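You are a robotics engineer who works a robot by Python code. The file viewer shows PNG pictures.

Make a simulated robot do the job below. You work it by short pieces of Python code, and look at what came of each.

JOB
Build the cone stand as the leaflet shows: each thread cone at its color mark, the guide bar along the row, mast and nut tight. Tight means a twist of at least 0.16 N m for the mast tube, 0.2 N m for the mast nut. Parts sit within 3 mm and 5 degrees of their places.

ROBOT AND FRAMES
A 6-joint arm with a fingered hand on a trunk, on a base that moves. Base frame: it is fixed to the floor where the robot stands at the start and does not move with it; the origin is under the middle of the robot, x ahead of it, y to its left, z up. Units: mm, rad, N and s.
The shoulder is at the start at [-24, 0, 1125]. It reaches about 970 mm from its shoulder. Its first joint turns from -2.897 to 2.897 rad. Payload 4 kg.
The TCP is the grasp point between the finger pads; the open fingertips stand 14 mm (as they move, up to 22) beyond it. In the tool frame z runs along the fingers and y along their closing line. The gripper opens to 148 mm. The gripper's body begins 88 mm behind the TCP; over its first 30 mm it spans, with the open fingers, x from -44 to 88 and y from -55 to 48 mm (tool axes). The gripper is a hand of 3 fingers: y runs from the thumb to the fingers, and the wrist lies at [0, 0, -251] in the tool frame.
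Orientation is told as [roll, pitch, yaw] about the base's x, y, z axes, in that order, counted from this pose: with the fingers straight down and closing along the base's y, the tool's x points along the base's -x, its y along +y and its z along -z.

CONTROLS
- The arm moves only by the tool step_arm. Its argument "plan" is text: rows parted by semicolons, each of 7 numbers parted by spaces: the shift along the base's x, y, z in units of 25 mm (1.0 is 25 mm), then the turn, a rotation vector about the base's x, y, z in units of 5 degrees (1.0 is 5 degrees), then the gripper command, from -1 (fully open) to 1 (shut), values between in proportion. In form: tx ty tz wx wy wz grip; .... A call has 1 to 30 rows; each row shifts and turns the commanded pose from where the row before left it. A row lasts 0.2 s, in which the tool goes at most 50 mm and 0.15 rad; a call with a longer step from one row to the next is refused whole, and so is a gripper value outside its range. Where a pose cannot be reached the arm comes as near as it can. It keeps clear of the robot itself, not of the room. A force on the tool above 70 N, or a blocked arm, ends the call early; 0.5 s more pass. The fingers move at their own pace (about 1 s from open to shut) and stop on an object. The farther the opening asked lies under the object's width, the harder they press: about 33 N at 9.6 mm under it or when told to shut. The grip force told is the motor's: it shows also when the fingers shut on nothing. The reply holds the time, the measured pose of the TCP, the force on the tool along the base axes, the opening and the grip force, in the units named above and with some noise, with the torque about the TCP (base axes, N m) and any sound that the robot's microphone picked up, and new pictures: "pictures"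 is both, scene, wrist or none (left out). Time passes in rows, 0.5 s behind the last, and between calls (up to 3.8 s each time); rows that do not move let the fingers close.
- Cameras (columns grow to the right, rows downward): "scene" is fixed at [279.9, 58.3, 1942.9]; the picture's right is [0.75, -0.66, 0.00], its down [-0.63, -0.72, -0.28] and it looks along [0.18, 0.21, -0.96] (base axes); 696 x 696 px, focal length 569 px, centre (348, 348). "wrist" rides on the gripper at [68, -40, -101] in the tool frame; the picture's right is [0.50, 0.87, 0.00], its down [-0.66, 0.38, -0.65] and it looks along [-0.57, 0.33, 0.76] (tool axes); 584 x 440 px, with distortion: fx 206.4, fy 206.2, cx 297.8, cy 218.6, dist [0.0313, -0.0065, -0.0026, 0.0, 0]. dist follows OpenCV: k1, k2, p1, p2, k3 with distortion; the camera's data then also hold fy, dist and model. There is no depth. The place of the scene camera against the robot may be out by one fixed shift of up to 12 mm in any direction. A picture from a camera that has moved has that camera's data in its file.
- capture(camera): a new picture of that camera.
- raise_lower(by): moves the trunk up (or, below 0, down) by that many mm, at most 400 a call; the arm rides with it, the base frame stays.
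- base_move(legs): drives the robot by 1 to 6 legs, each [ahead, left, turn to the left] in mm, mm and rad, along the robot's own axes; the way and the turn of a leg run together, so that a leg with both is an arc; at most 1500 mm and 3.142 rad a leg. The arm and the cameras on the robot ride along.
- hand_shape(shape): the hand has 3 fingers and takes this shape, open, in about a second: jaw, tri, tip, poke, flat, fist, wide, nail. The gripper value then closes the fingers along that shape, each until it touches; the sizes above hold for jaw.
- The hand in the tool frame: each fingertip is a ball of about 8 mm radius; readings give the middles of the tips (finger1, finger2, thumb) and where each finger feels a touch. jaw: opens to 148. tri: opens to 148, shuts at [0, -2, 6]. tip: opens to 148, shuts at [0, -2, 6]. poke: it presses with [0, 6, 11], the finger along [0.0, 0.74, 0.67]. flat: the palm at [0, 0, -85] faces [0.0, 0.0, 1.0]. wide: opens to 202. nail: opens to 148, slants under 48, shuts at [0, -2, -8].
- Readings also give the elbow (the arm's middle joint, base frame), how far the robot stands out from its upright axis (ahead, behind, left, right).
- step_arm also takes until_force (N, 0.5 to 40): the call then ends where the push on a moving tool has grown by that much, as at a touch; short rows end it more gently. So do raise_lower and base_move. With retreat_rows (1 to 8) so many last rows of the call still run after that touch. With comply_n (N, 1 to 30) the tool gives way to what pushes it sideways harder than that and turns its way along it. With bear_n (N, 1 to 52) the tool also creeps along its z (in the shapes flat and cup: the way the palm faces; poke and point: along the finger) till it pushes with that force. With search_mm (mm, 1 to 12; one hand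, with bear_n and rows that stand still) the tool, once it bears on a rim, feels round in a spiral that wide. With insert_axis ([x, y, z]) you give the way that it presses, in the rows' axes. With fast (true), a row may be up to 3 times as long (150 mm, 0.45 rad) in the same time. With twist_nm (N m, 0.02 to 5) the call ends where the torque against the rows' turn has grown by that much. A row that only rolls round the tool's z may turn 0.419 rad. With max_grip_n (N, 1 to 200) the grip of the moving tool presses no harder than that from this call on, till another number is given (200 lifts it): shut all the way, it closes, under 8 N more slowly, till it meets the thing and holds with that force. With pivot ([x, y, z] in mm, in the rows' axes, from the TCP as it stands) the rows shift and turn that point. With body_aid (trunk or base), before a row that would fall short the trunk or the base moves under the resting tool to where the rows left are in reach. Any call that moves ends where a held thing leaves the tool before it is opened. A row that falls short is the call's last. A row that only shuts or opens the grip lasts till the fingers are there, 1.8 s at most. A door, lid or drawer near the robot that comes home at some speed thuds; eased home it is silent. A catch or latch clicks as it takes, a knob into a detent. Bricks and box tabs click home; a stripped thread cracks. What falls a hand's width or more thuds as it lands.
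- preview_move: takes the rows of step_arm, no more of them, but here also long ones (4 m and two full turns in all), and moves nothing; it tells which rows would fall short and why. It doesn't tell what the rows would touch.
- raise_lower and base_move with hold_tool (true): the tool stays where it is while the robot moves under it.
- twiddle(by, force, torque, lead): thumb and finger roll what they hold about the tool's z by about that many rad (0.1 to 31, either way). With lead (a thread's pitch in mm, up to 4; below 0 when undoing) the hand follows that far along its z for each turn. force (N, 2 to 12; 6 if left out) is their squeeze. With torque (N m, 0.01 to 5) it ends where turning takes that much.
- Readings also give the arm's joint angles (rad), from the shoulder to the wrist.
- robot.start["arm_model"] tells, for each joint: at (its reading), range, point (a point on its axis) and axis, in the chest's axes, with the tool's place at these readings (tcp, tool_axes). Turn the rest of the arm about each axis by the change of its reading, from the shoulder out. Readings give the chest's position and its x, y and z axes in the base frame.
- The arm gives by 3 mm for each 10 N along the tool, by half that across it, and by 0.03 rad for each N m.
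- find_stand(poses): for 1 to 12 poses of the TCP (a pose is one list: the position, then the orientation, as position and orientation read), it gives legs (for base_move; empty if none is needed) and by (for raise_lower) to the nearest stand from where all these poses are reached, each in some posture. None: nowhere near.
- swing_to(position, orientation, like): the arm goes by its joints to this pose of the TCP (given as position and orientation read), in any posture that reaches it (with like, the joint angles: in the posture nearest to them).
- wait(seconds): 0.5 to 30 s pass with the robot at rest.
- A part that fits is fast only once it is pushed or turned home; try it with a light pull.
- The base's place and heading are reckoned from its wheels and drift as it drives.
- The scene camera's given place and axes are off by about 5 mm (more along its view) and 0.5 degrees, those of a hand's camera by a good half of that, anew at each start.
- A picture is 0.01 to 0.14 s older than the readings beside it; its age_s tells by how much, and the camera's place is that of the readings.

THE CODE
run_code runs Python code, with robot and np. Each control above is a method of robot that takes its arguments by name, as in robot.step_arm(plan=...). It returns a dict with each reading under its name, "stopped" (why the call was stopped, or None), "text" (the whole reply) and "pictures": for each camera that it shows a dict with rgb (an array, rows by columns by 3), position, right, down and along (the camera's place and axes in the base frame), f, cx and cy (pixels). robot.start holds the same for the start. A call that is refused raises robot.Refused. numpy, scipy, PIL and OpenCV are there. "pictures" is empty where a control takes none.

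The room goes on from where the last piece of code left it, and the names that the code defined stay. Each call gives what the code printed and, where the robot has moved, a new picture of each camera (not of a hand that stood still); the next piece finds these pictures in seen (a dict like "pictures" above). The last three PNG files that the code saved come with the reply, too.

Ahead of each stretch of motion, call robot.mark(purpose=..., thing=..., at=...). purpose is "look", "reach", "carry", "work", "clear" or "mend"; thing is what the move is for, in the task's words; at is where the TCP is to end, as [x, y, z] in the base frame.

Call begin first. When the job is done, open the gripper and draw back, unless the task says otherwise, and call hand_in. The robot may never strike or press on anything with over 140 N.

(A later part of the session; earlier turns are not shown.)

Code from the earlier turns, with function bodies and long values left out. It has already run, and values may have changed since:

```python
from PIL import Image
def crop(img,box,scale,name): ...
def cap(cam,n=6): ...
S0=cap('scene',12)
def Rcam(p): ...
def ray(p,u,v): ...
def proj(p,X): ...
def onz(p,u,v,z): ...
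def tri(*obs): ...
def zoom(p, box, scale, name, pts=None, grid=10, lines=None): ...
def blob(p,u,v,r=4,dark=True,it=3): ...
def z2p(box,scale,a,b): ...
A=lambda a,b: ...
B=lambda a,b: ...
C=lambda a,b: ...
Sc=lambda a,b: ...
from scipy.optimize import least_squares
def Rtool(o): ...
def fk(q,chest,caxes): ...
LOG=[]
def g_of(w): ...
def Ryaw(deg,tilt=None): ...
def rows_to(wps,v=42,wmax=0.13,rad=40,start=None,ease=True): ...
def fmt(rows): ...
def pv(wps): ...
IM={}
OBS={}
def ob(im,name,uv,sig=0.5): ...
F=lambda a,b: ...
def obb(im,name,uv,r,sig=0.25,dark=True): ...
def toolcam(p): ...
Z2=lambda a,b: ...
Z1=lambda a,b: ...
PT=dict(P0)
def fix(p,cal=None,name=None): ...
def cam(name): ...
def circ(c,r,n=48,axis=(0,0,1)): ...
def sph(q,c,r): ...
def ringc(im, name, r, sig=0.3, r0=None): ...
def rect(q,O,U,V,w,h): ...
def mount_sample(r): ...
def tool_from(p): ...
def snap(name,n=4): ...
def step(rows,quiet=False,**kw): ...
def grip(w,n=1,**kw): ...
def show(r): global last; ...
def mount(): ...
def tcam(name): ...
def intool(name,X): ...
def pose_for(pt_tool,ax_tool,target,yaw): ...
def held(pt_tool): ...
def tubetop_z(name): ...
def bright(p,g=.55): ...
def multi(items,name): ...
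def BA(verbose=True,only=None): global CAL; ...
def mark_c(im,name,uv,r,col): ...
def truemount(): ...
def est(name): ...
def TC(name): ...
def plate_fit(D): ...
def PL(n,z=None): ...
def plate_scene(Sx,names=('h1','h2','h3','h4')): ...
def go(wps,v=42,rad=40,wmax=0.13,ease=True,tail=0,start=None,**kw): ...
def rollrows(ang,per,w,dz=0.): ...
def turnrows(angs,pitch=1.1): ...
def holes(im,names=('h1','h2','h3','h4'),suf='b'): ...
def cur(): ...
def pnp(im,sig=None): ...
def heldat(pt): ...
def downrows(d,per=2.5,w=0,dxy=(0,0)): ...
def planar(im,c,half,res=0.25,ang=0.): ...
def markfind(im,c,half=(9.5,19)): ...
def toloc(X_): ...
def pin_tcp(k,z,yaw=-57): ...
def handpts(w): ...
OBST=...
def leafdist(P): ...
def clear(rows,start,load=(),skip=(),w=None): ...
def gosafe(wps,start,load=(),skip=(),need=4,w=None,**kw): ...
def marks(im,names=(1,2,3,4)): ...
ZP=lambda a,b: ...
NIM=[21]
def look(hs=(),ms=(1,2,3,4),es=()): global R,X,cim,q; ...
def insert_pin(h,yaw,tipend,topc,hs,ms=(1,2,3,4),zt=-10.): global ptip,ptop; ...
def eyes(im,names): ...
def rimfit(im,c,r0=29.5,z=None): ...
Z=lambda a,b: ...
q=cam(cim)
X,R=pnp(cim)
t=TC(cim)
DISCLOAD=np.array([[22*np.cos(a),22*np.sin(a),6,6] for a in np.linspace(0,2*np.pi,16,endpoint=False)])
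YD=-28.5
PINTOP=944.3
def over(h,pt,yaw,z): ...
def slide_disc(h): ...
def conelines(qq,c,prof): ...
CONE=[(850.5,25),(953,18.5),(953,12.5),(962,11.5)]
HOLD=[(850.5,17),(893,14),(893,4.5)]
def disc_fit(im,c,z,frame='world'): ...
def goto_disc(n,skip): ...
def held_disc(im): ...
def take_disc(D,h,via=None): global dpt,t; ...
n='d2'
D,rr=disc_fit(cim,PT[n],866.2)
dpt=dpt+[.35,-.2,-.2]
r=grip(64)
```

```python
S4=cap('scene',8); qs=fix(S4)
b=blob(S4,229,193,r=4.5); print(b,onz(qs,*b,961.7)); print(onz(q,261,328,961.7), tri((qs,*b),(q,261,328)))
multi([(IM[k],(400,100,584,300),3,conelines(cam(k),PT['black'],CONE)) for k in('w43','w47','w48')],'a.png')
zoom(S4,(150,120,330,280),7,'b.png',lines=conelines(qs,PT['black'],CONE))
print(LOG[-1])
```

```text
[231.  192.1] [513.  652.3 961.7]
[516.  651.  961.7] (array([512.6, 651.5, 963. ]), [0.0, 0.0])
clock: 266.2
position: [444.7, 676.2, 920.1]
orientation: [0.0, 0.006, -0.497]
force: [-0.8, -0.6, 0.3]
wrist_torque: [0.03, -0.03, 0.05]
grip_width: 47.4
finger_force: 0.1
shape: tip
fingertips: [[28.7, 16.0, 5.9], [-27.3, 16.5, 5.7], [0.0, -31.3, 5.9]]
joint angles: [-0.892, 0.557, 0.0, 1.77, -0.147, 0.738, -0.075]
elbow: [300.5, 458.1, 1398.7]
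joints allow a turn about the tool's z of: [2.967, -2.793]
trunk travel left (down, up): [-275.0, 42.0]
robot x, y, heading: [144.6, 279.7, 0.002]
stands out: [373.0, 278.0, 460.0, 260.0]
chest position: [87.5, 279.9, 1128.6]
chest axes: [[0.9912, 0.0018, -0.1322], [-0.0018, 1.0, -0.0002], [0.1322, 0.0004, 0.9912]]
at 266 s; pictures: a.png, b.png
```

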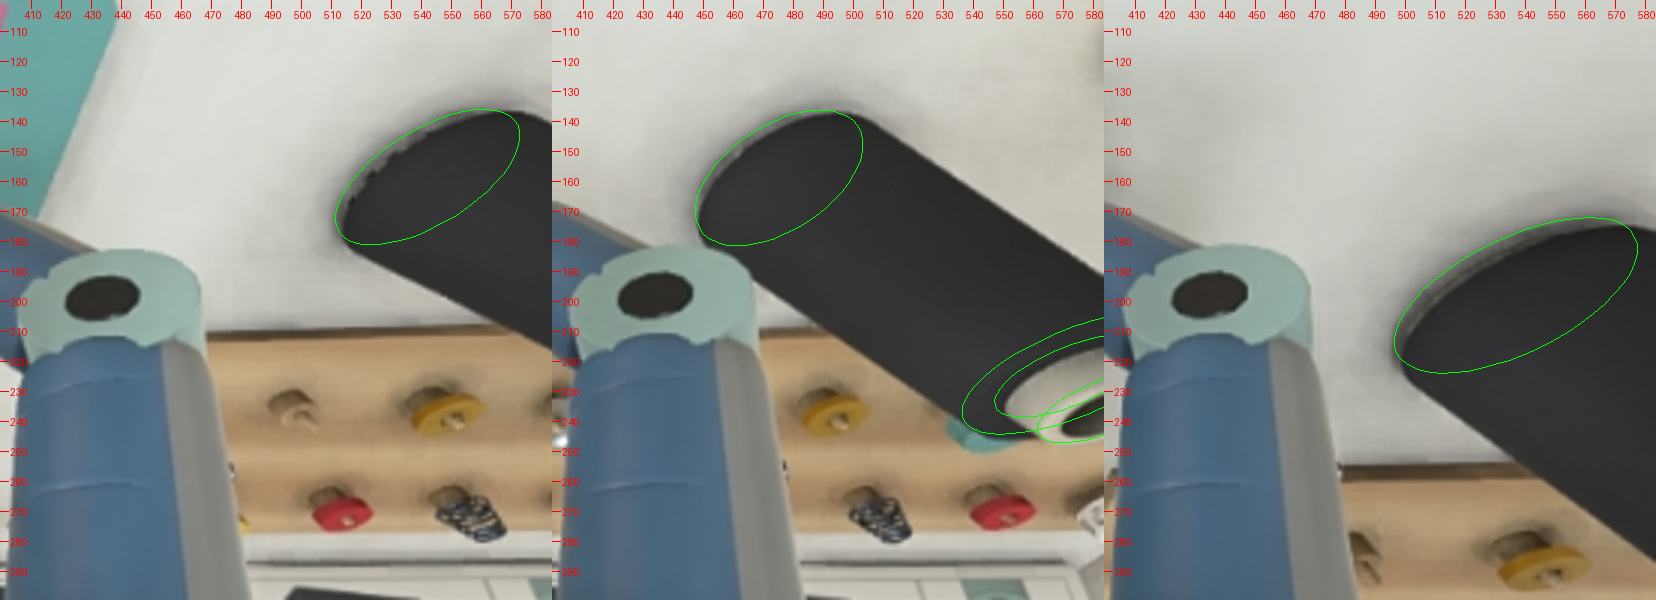

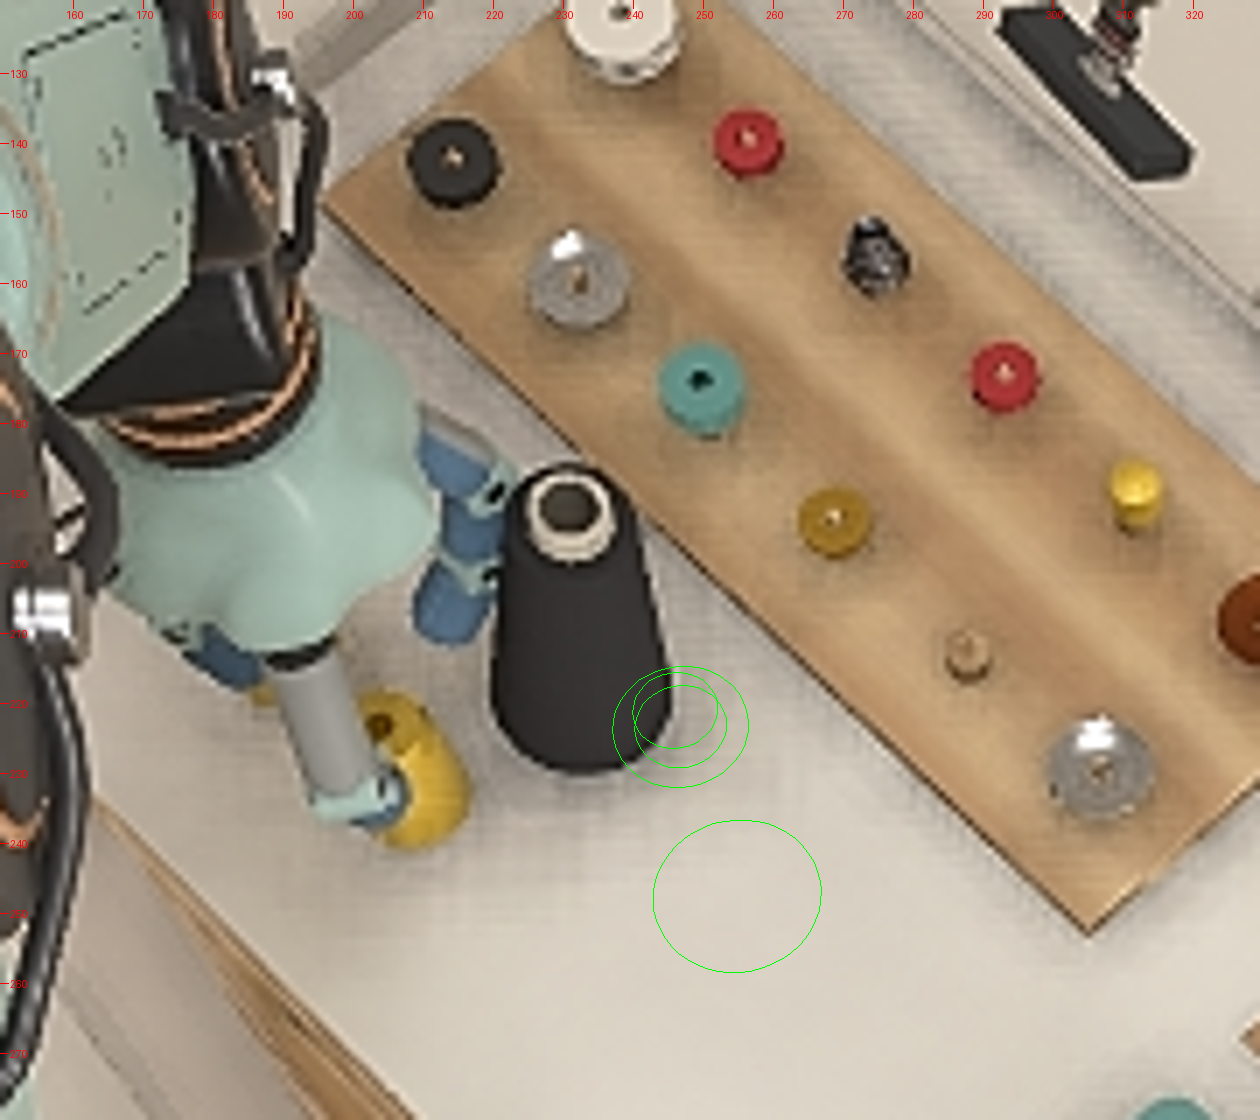

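```python
PT['black']=np.array([512.6,651.6,961.9])
for k in [k for k in OBS if k[1]=='black']: del OBS[k]
OBST['black']=(*PT['black'][:2],22,962)
multi([(IM[cim],(220,180,340,350),6,conelines(q,PT['black'],CONE)),(S4,(205,170,260,240),14,conelines(qs,PT['black'],CONE))],'a.png')
d=np.abs(S4['rgb'].astype(int)-S0['rgb'].astype(int)).sum(2); Image.fromarray(np.clip(d*2,0,255).astype(np.uint8)).resize((1044,1044)).save('b.png')
print(onz(q,*z2p((220,100),6,468,515),892.7))
rows,_=rows_to([((443.6,674.5,918),8,46),((443.6,674.5,882),8,46)],start=(X,R),v=16,rad=10); clear(rows,(X,R))
```

```text
[443.4 674.5 892.7]
clearance {'black': (-6, 0), 'y1': (24, 0)}
at 266 s; pictures: a.png, b.png
```

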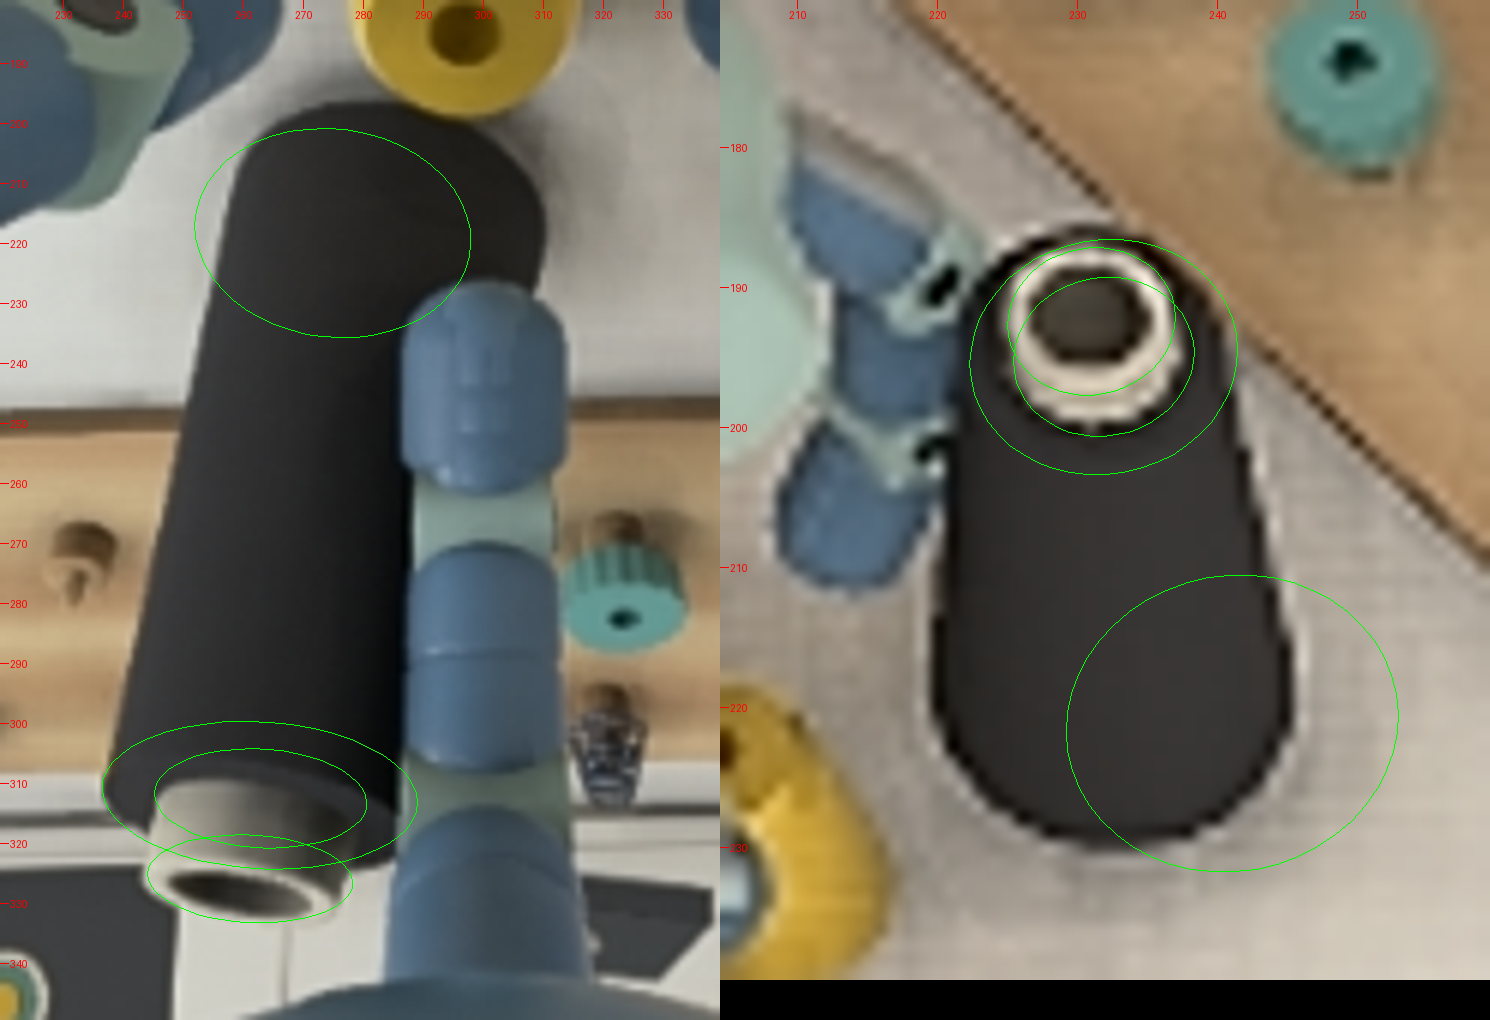

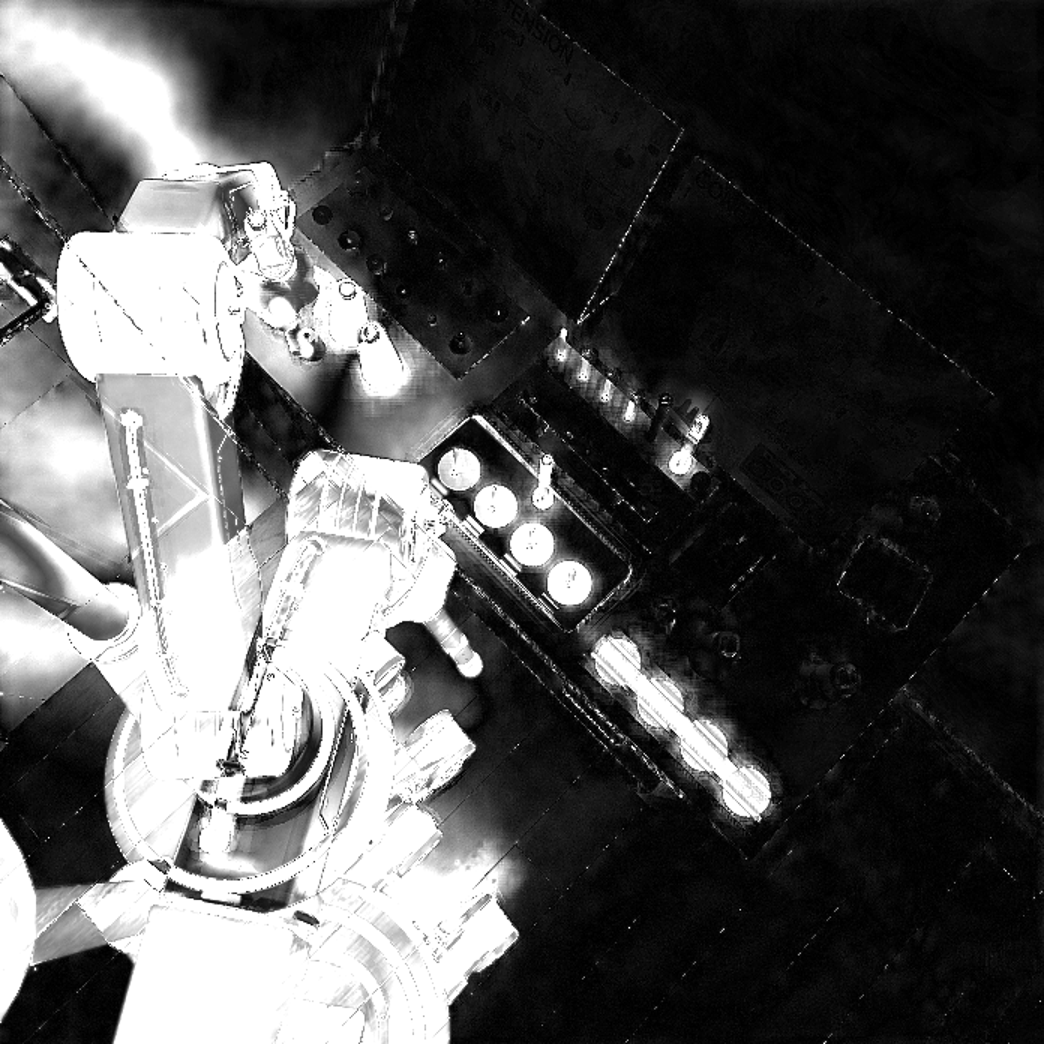

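```python
print(onz(qs,232.5,219.8,856),onz(q,*z2p((220,180),6,388,218),856))
robot.mark(purpose='mend',thing='black cone',at=[443,675,920])
rows=[[0,0,0,0,0,np.degrees(a)/5,g_of(48)] for a in [.02]+[.035]*10+[.05,.07,.09,.1,.09,.05,.03]]
r=step(rows)
look(ms=()); S4=cap('scene',8); qs=fix(S4)
zoom(IM[cim],(140,100,440,380),4,'a.png',lines=conelines(q,PT['y2'],HOLD)); zoom(S4,(170,140,280,260),9,'b.png')
```

```text
[499.7 662.8 856. ] [502.5 662.  856. ]
t 270.1 pos [444.0, 675.2, 920.5] ori [0.002, 0.005, 0.356] F [0.0, -0.1, -0.5] T [0.01, -0.01, 0.0] w 47.6 ff 0.1 stopped: None
w50 tcp [444.0, 675.16, 922.87] [0.0022, 0.0046, 0.3549]
at 270 s; pictures: scene, wrist, a.png, b.png
```

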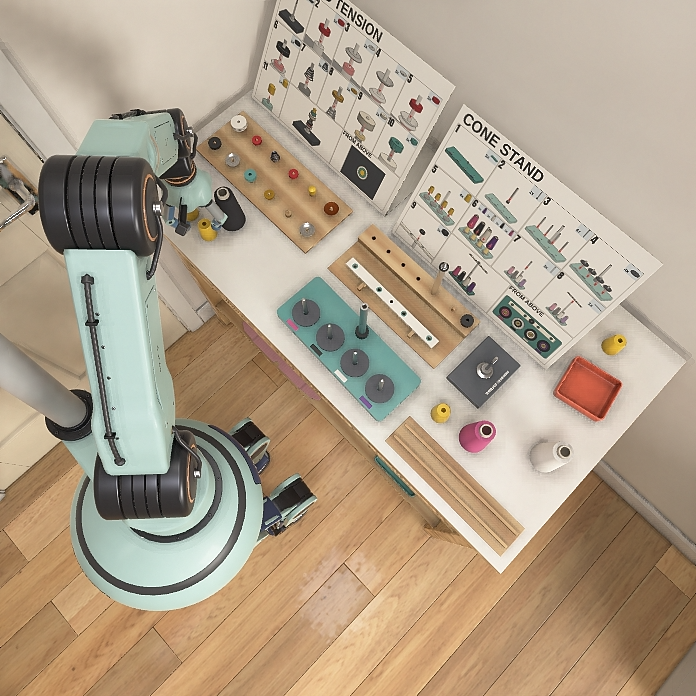

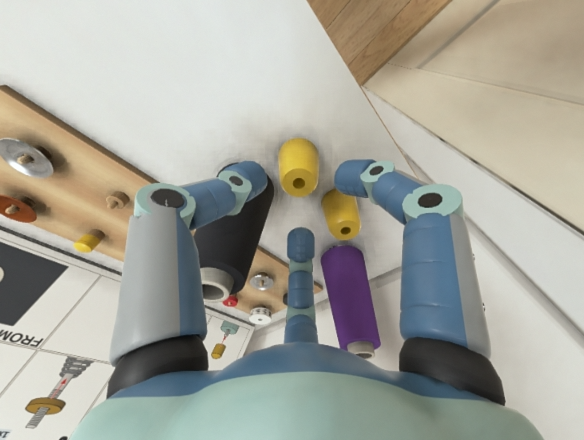

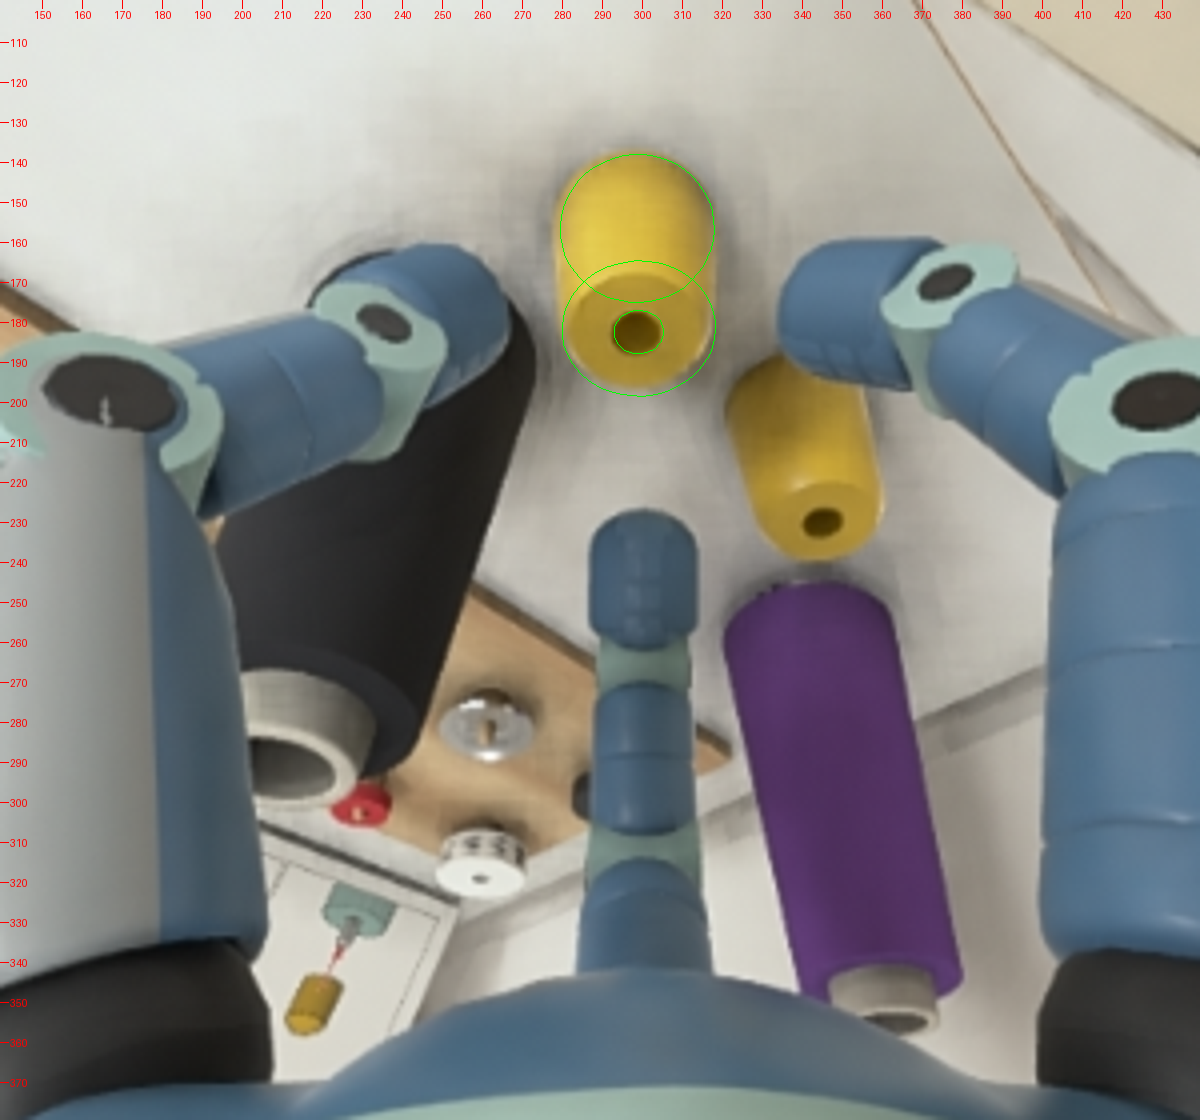

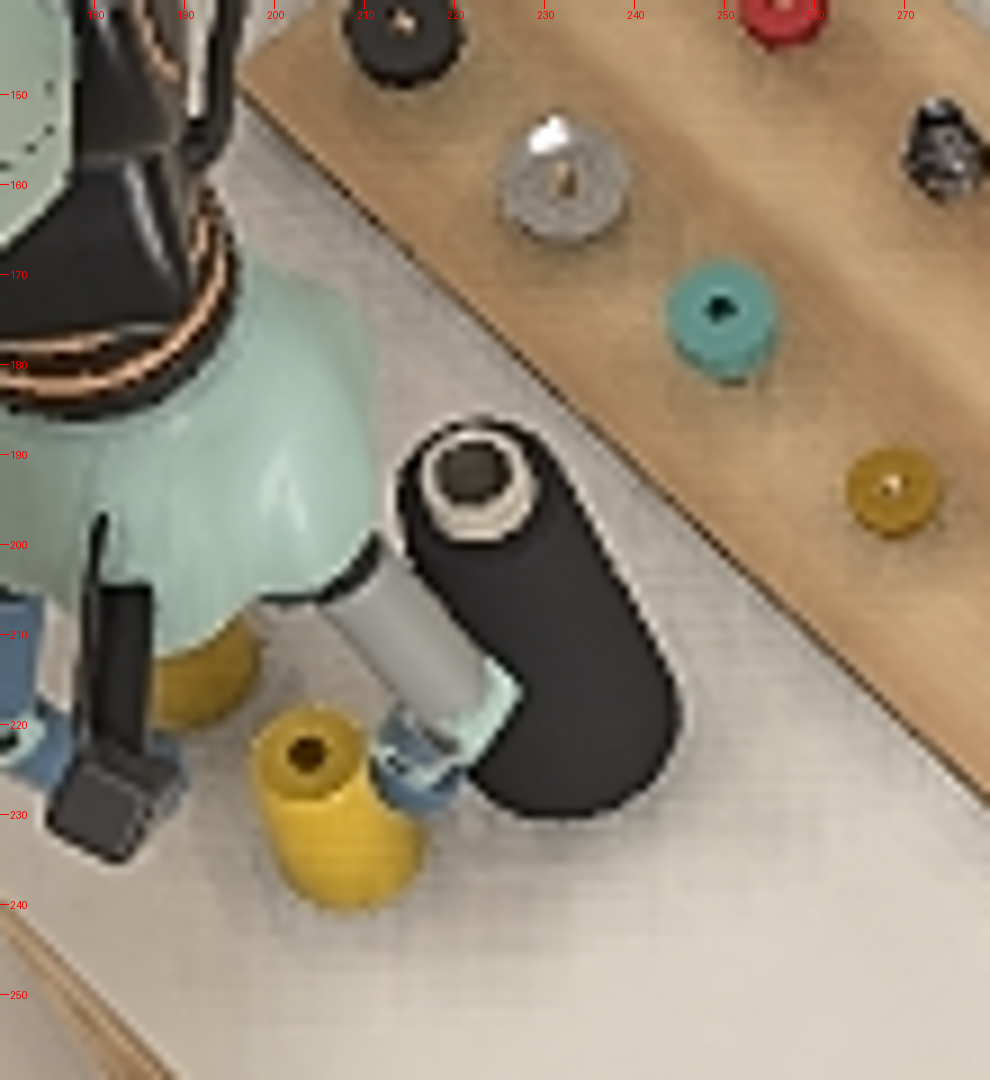

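```python
b=blob(S4,221.6,191.8,r=4.5); PT['black']=onz(qs,*b,961.9); print(PT['black'],onz(q,*z2p((140,100),4,283,768),961.9)); OBST['black']=(*PT['black'][:2],20,962)
ob(cim,'y1',z2p((140,100),4,823,522),.5); ob(cim,'y2',z2p((140,100),4,637,333),.4); ob('w49','y2',z2p((220,100),6,468,515),.4); ob('w49','purple',(526,312),1)
print(onz(q,*z2p((140,100),4,823,522),892.7),onz(q,*z2p((140,100),4,637,333),892.7))
robot.mark(purpose='reach',thing='cone holder',at=[443,674,885])
Y=onz(q,*z2p((140,100),4,637,333),892.7); X0=np.array([Y[0],Y[1],884.5])
gosafe([(X0,20,44)],(X-[0,0,.8],R),v=16)
r=grip(10,max_grip_n=10); print(r['fingertips'])
look(ms=())
zoom(IM[cim],(240,120,360,260),8,'a.png',lines=conelines(q,Y,HOLD))
```

```text
[500.3 663.3 961.9] [501.8 664.9 961.9]
[443.  737.5 892.7] [444.  674.5 892.7]
clearance {'black': (8, 4), 'y1': (16, 4)}
t 271.4 pos [444.6, 674.0, 883.2] ori [-0.003, -0.001, 0.35] F [-0.8, -0.1, 0.1] T [0.04, -0.01, 0.0] w 43.4 ff 0.0 stopped: None
t 272.7 pos [444.4, 674.1, 883.6] ori [-0.001, 0.0, 0.352] F [0.1, 0.5, -0.4] T [0.01, 0.0, -0.01] w 23.7 ff 9.5 stopped: None
  extra: {'mean force': [-0.01, 0.21, 0.16], 'touch': [[12.8, 8.5, 5.2], [-13.0, 9.3, 6.0], [0.6, -12.9, 6.2]]}
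[[18.2, 10.2, 6.5], [-17.9, 9.6, 5.8], [0.1, -18.2, 5.9]]
w51 tcp [443.84, 672.4, 884.03] [-0.0005, -0.0007, 0.3492]
at 273 s; pictures: scene, wrist, a.png
```

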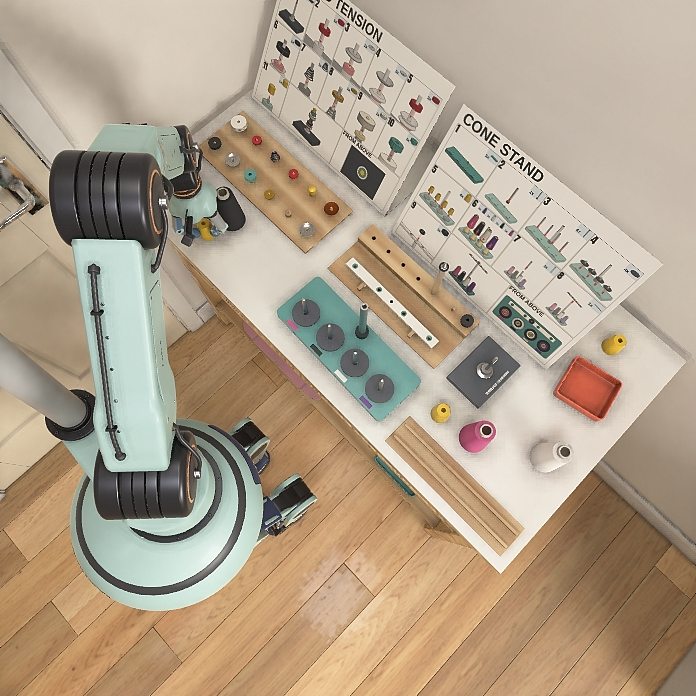

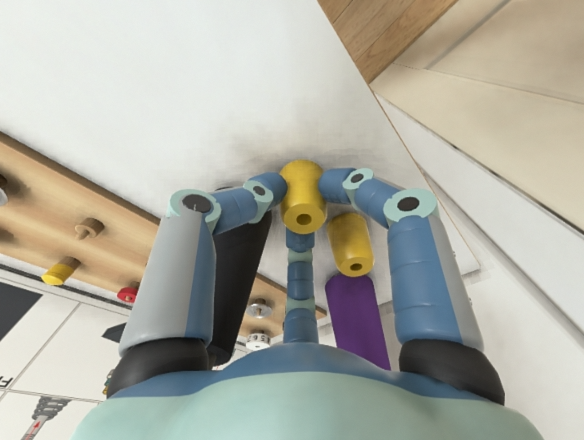

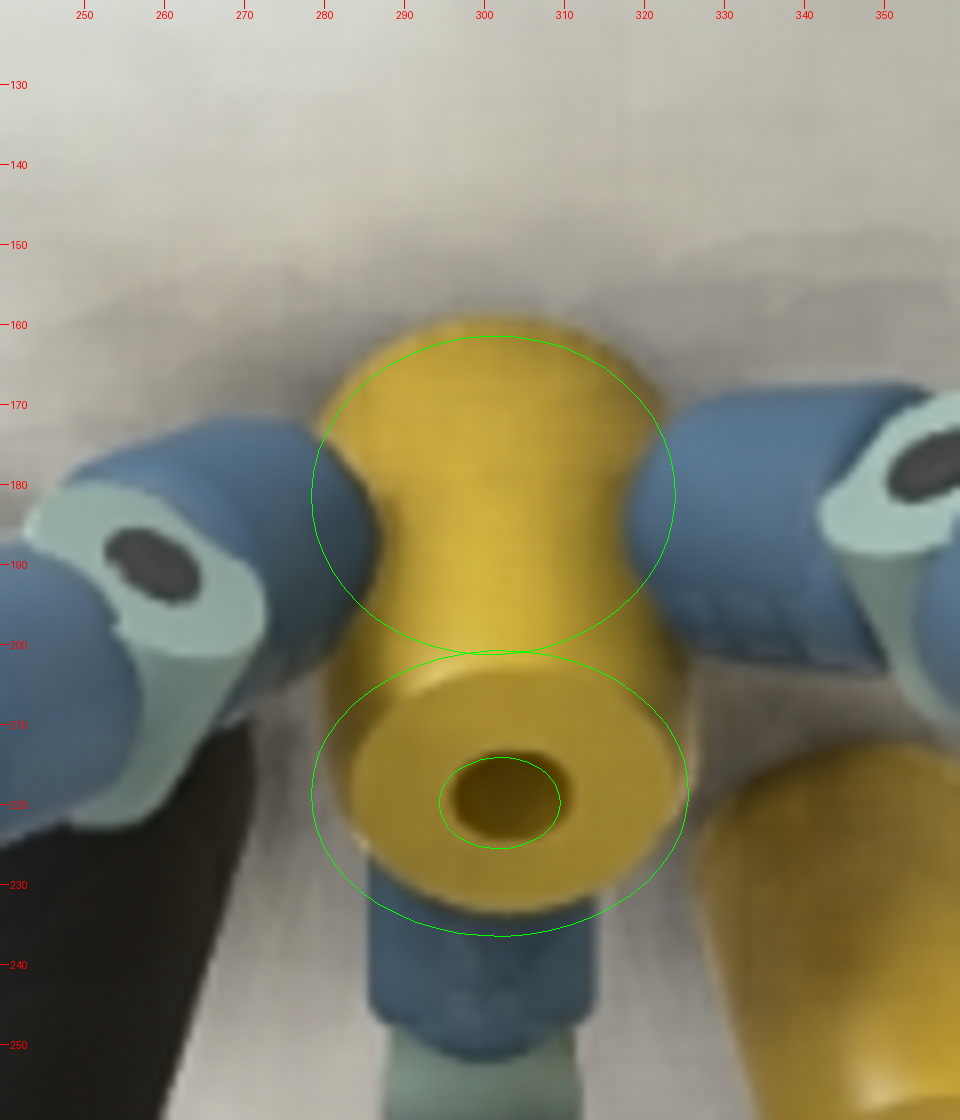

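```python
HLOAD=np.array([[10*np.cos(a),10*np.sin(a),z,8] for z in(5,15,26) for a in np.linspace(0,2*np.pi,8,endpoint=False)])
robot.mark(purpose='carry',thing='cone holder',at=[481,328,908])
X0=np.array([443.9,673.3,884.3])
gosafe([((X0[0],X0[1],1025),20,10),(PL('h2',1010)+[-4,60,10],YD,10),(PL('h2',1005),YD,10),(PL('h2',985),YD,10)],(X0,R),load=HLOAD,w=28,v=36,rad=[30,30,12])
look(); t=TC(cim)
from scipy.ndimage import map_coordinates
def held_holder(im,ztop=-8.4,rb=18.0):
    t=TC(im); g=IM[im]['rgb'].astype(np.float32); Yl=g[...,0]-g[...,2]
    c=np.array([0,1.,ztop])
    for _ in range(4):
        a,b=np.meshgrid(np.linspace(-8,8,81),np.linspace(-8,8,81)); P=np.stack([c[0]+a,c[1]+b,0*a+ztop],-1); uv=proj(t,P.reshape(-1,3)); v=map_coordinates(g[...,0],[uv[:,1],uv[:,0]],order=1).reshape(a.shape); rr=np.hypot(a,b)
        m=(v<(np.median(v[(rr>6.5)&(rr<8)])+np.percentile(v[rr<3],80))/2)&(rr<7.5); c=np.r_[P[m][:,:2].mean(0),ztop]
    zb=ztop+42.3; cb=np.r_[c[:2],zb]
    for _ in range(3):
        pts=[]
        for a in np.radians(np.arange(-30-62,-30+63,4)):
            s=np.linspace(rb-3.5,rb+3.5,71); P=cb+np.c_[s*np.cos(a),s*np.sin(a),0*s]; uv=proj(t,P); v=map_coordinates(Yl,[uv[:,1],uv[:,0]],order=1)
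            hi,lo=np.median(v[:8]),np.median(v[-8:])
            if hi>25 and hi-lo>25: pts.append(uv[np.argmax(v<(lo+hi)/2)])
        Pw=np.array([onz(t,*p,zb)[:2] for p in pts])
        s=least_squares(lambda c_:np.linalg.norm(Pw-c_,axis=1)-rb,cb[:2],loss='soft_l1',f_scale=.2); cb=np.r_[s.x,zb]
    print('holder top',c,'bottom',cb,len(pts),'rms',np.round(s.fun.std(),2)); return c,cb
htop,hbot=held_holder(cim); print(heldat(hbot)-PL('h2',PINTOP),heldat(htop)-PL('h2',PINTOP))
zoom(IM[cim],(240,120,360,260),8,'a.png',lines=[proj(t,circ(htop,4.4)),proj(t,circ(htop,12)),proj(t,circ(hbot,18)),proj(q,circ(PL('h2',874.3),4))])
```

```text
clearance {'mast': (16, 15), 'black': (11, 0), 'pin2': (7, 15), 'y1': (19, 0)}
t 276.3 pos [481.9, 329.8, 984.3] ori [0.005, -0.003, -0.499] F [-0.1, 0.3, -0.4] T [0.0, 0.02, -0.01] w 23.7 ff 9.7 stopped: None
  extra: {'touch': [[13.1, 9.0, 6.1], [-12.7, 9.6, 6.0], [-0.1, -13.0, 6.4]]}
w52 tcp [480.22, 329.22, 984.28] [0.0014, -0.0032, -0.499]
  m1 [-0.66, -0.48]  m2 [-0.62, -0.13]  m3 [-0.86, -0.0]  m4 [-0.79, 0.67]
w52 corr [ 0.4  0.2  1.  -0.3 -0.3  0.3] res 0.7 tcp [480.69, 329.41, 985.25] [0.0013, -0.0036, -0.4987]
holder top [-0.5  2.5 -8.4] bottom [-0.1  2.4 33.9] 32 rms 0.12
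[0.8 3.4 7.1] [ 1.1  3.3 49.4]
at 276 s; pictures: scene, wrist, a.png
```

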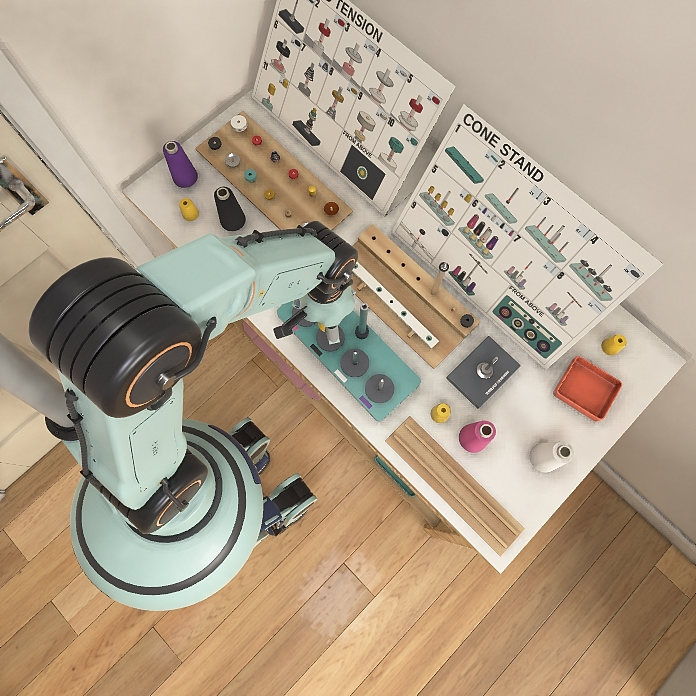

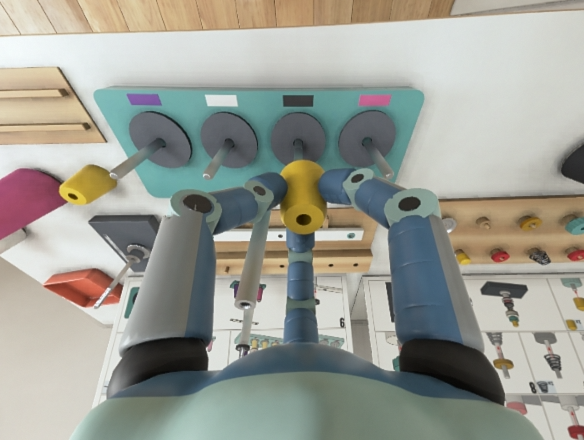

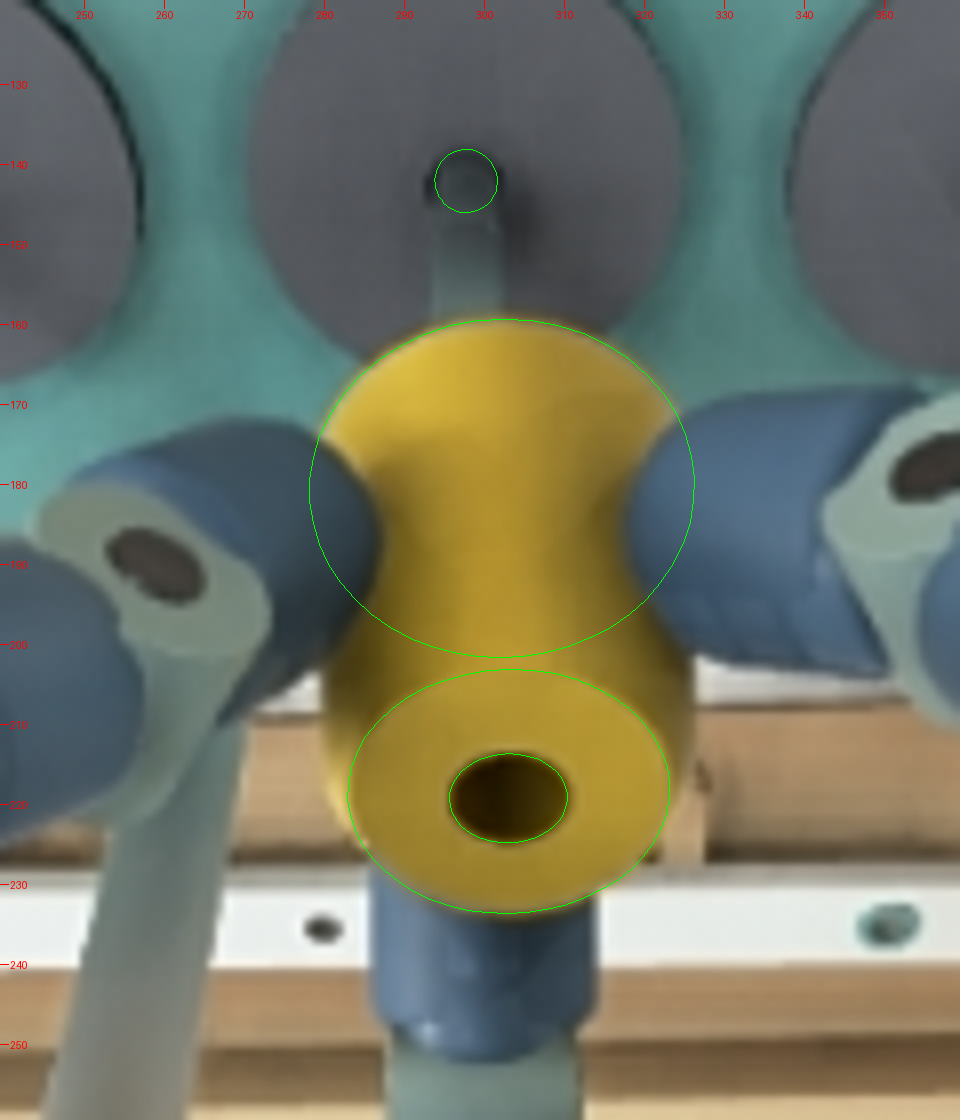

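```python
def slide_on(h,pt,w,ztarget,f=4,per=4.8,extra=3.5,first=3.):
    B=heldat(pt); e=B[:2]-PL(h)[:2]; d=B[2]-ztarget+extra-first
    rows=[[-e[0]/50,-e[1]/50,-first/50,0,0,0,g_of(w)]]*2+downrows(d,per,w)
    r=step(rows,until_force=f); print(r['fingertips']); return r
r=slide_on('h2',hbot,10,874.3)
look(); print('bottom',heldat(hbot)-PL('h2',874.3)); a,b=held_holder(cim)
zoom(IM[cim],(240,120,360,300),7,'a.png',lines=[proj(t,circ(htop,4.4)),proj(t,circ(htop,12)),proj(t,circ(hbot,18)),proj(q,circ(PL('h2',PINTOP),2.5))])
```

```text
t 280.8 pos [482.6, 326.9, 907.0] ori [0.005, -0.005, -0.499] F [0.0, -0.3, 2.5] T [0.01, 0.0, -0.02] w 24.1 ff 10.3 stopped: stopped in row 19: the force on the tool changed by as much as was asked; the commanded pose now lies on the row's line, as far along as the tool got
  extra: {'touch': [[13.7, 9.7, 6.4], [-13.0, 9.2, 5.4], [-0.1, -11.5, 5.9]], 'stopped in row 19': "the force on the tool changed by as much as was asked; the commanded pose now lies on the row's line, as far along as the tool got"}
[[17.9, 10.6, 4.8], [-18.3, 10.4, 6.3], [0.1, -18.2, 5.9]]
w53 tcp [481.44, 324.3, 907.51] [0.0042, -0.0065, -0.5004]
  m1 [0.71, -1.42]  m2 [0.78, -1.28]  m3 [0.47, -1.17]  m4 [0.36, -0.5]
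w53 corr [-0.7  1.3  0.5 -0.7  0.1  0.8] res 1.1 tcp [480.68, 325.6, 907.98] [0.0035, -0.0067, -0.4996]
bottom [ 1.  -0.4 -0.2]
holder top [-2.2  4.6 -8.4] bottom [-0.5  2.5 33.9] 32 rms 0.12
at 281 s; pictures: scene, wrist, a.png
```

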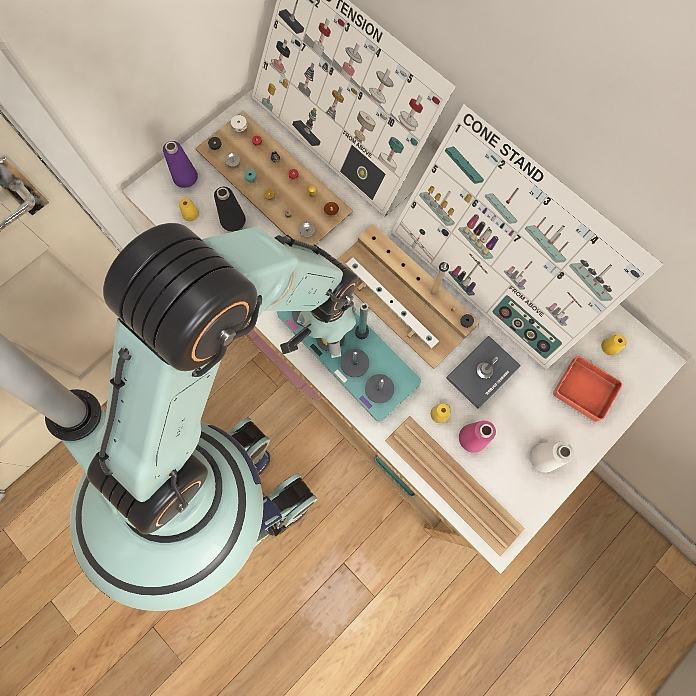

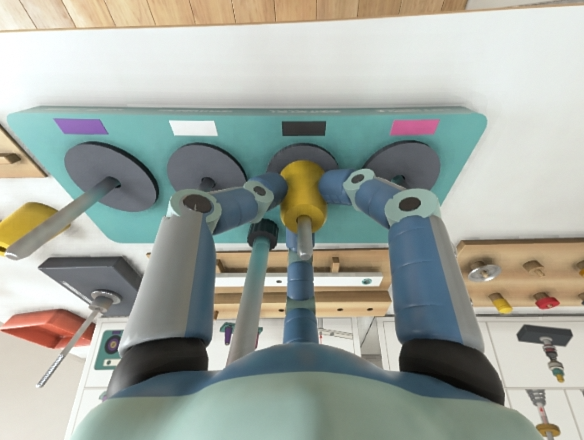

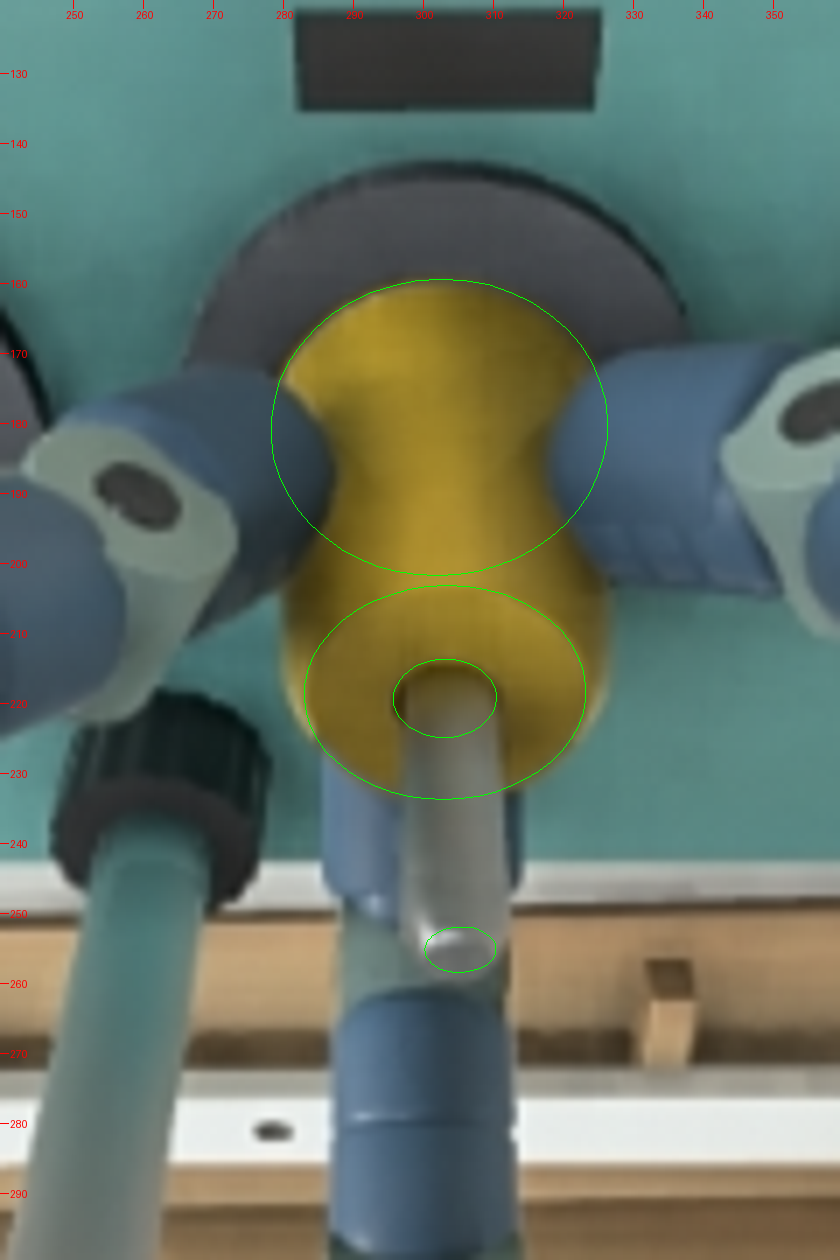

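```python
robot.mark(purpose='clear',thing='cone holder',at=[481,326,1000]); r=grip(42)
OBST.pop('y1'); PT['y1']=np.array([443.,737.5,892.7])
robot.mark(purpose='reach',thing='cone holder',at=[443,737,885])
gosafe([((X[0],X[1],1005),YD,44),((*PT['y1'][:2],1005),YD,44),((*PT['y1'][:2],990),YD,44)],(X,R),skip=('pin2',),rad=[30,14])
look(ms=())
zoom(IM[cim],(150,100,460,300),5,'a.png',lines=conelines(q,PT['y1'],HOLD)+conelines(q,PT['black'],CONE)+conelines(q,PT['purple'],CONE))
```

```text
t 281.8 pos [482.4, 326.3, 906.4] ori [0.005, -0.005, -0.499] F [0.3, 0.3, 0.0] T [0.01, 0.0, 0.04] w 43.0 ff 0.1 stopped: None
  extra: {'mean force': [0.05, -0.25, 1.0]}
clearance {'mast': (8, 0), 'pin1': (22, 0), 'pin3': (19, 0)}
t 285.0 pos [445.0, 740.2, 988.7] ori [-0.007, 0.006, -0.5] F [-0.2, 0.7, 0.1] T [0.0, 0.01, -0.01] w 43.7 ff 0.0 stopped: None
w54 tcp [442.48, 738.4, 990.14] [-0.0053, 0.0037, -0.4984]
at 285 s; pictures: scene, wrist, a.png
```

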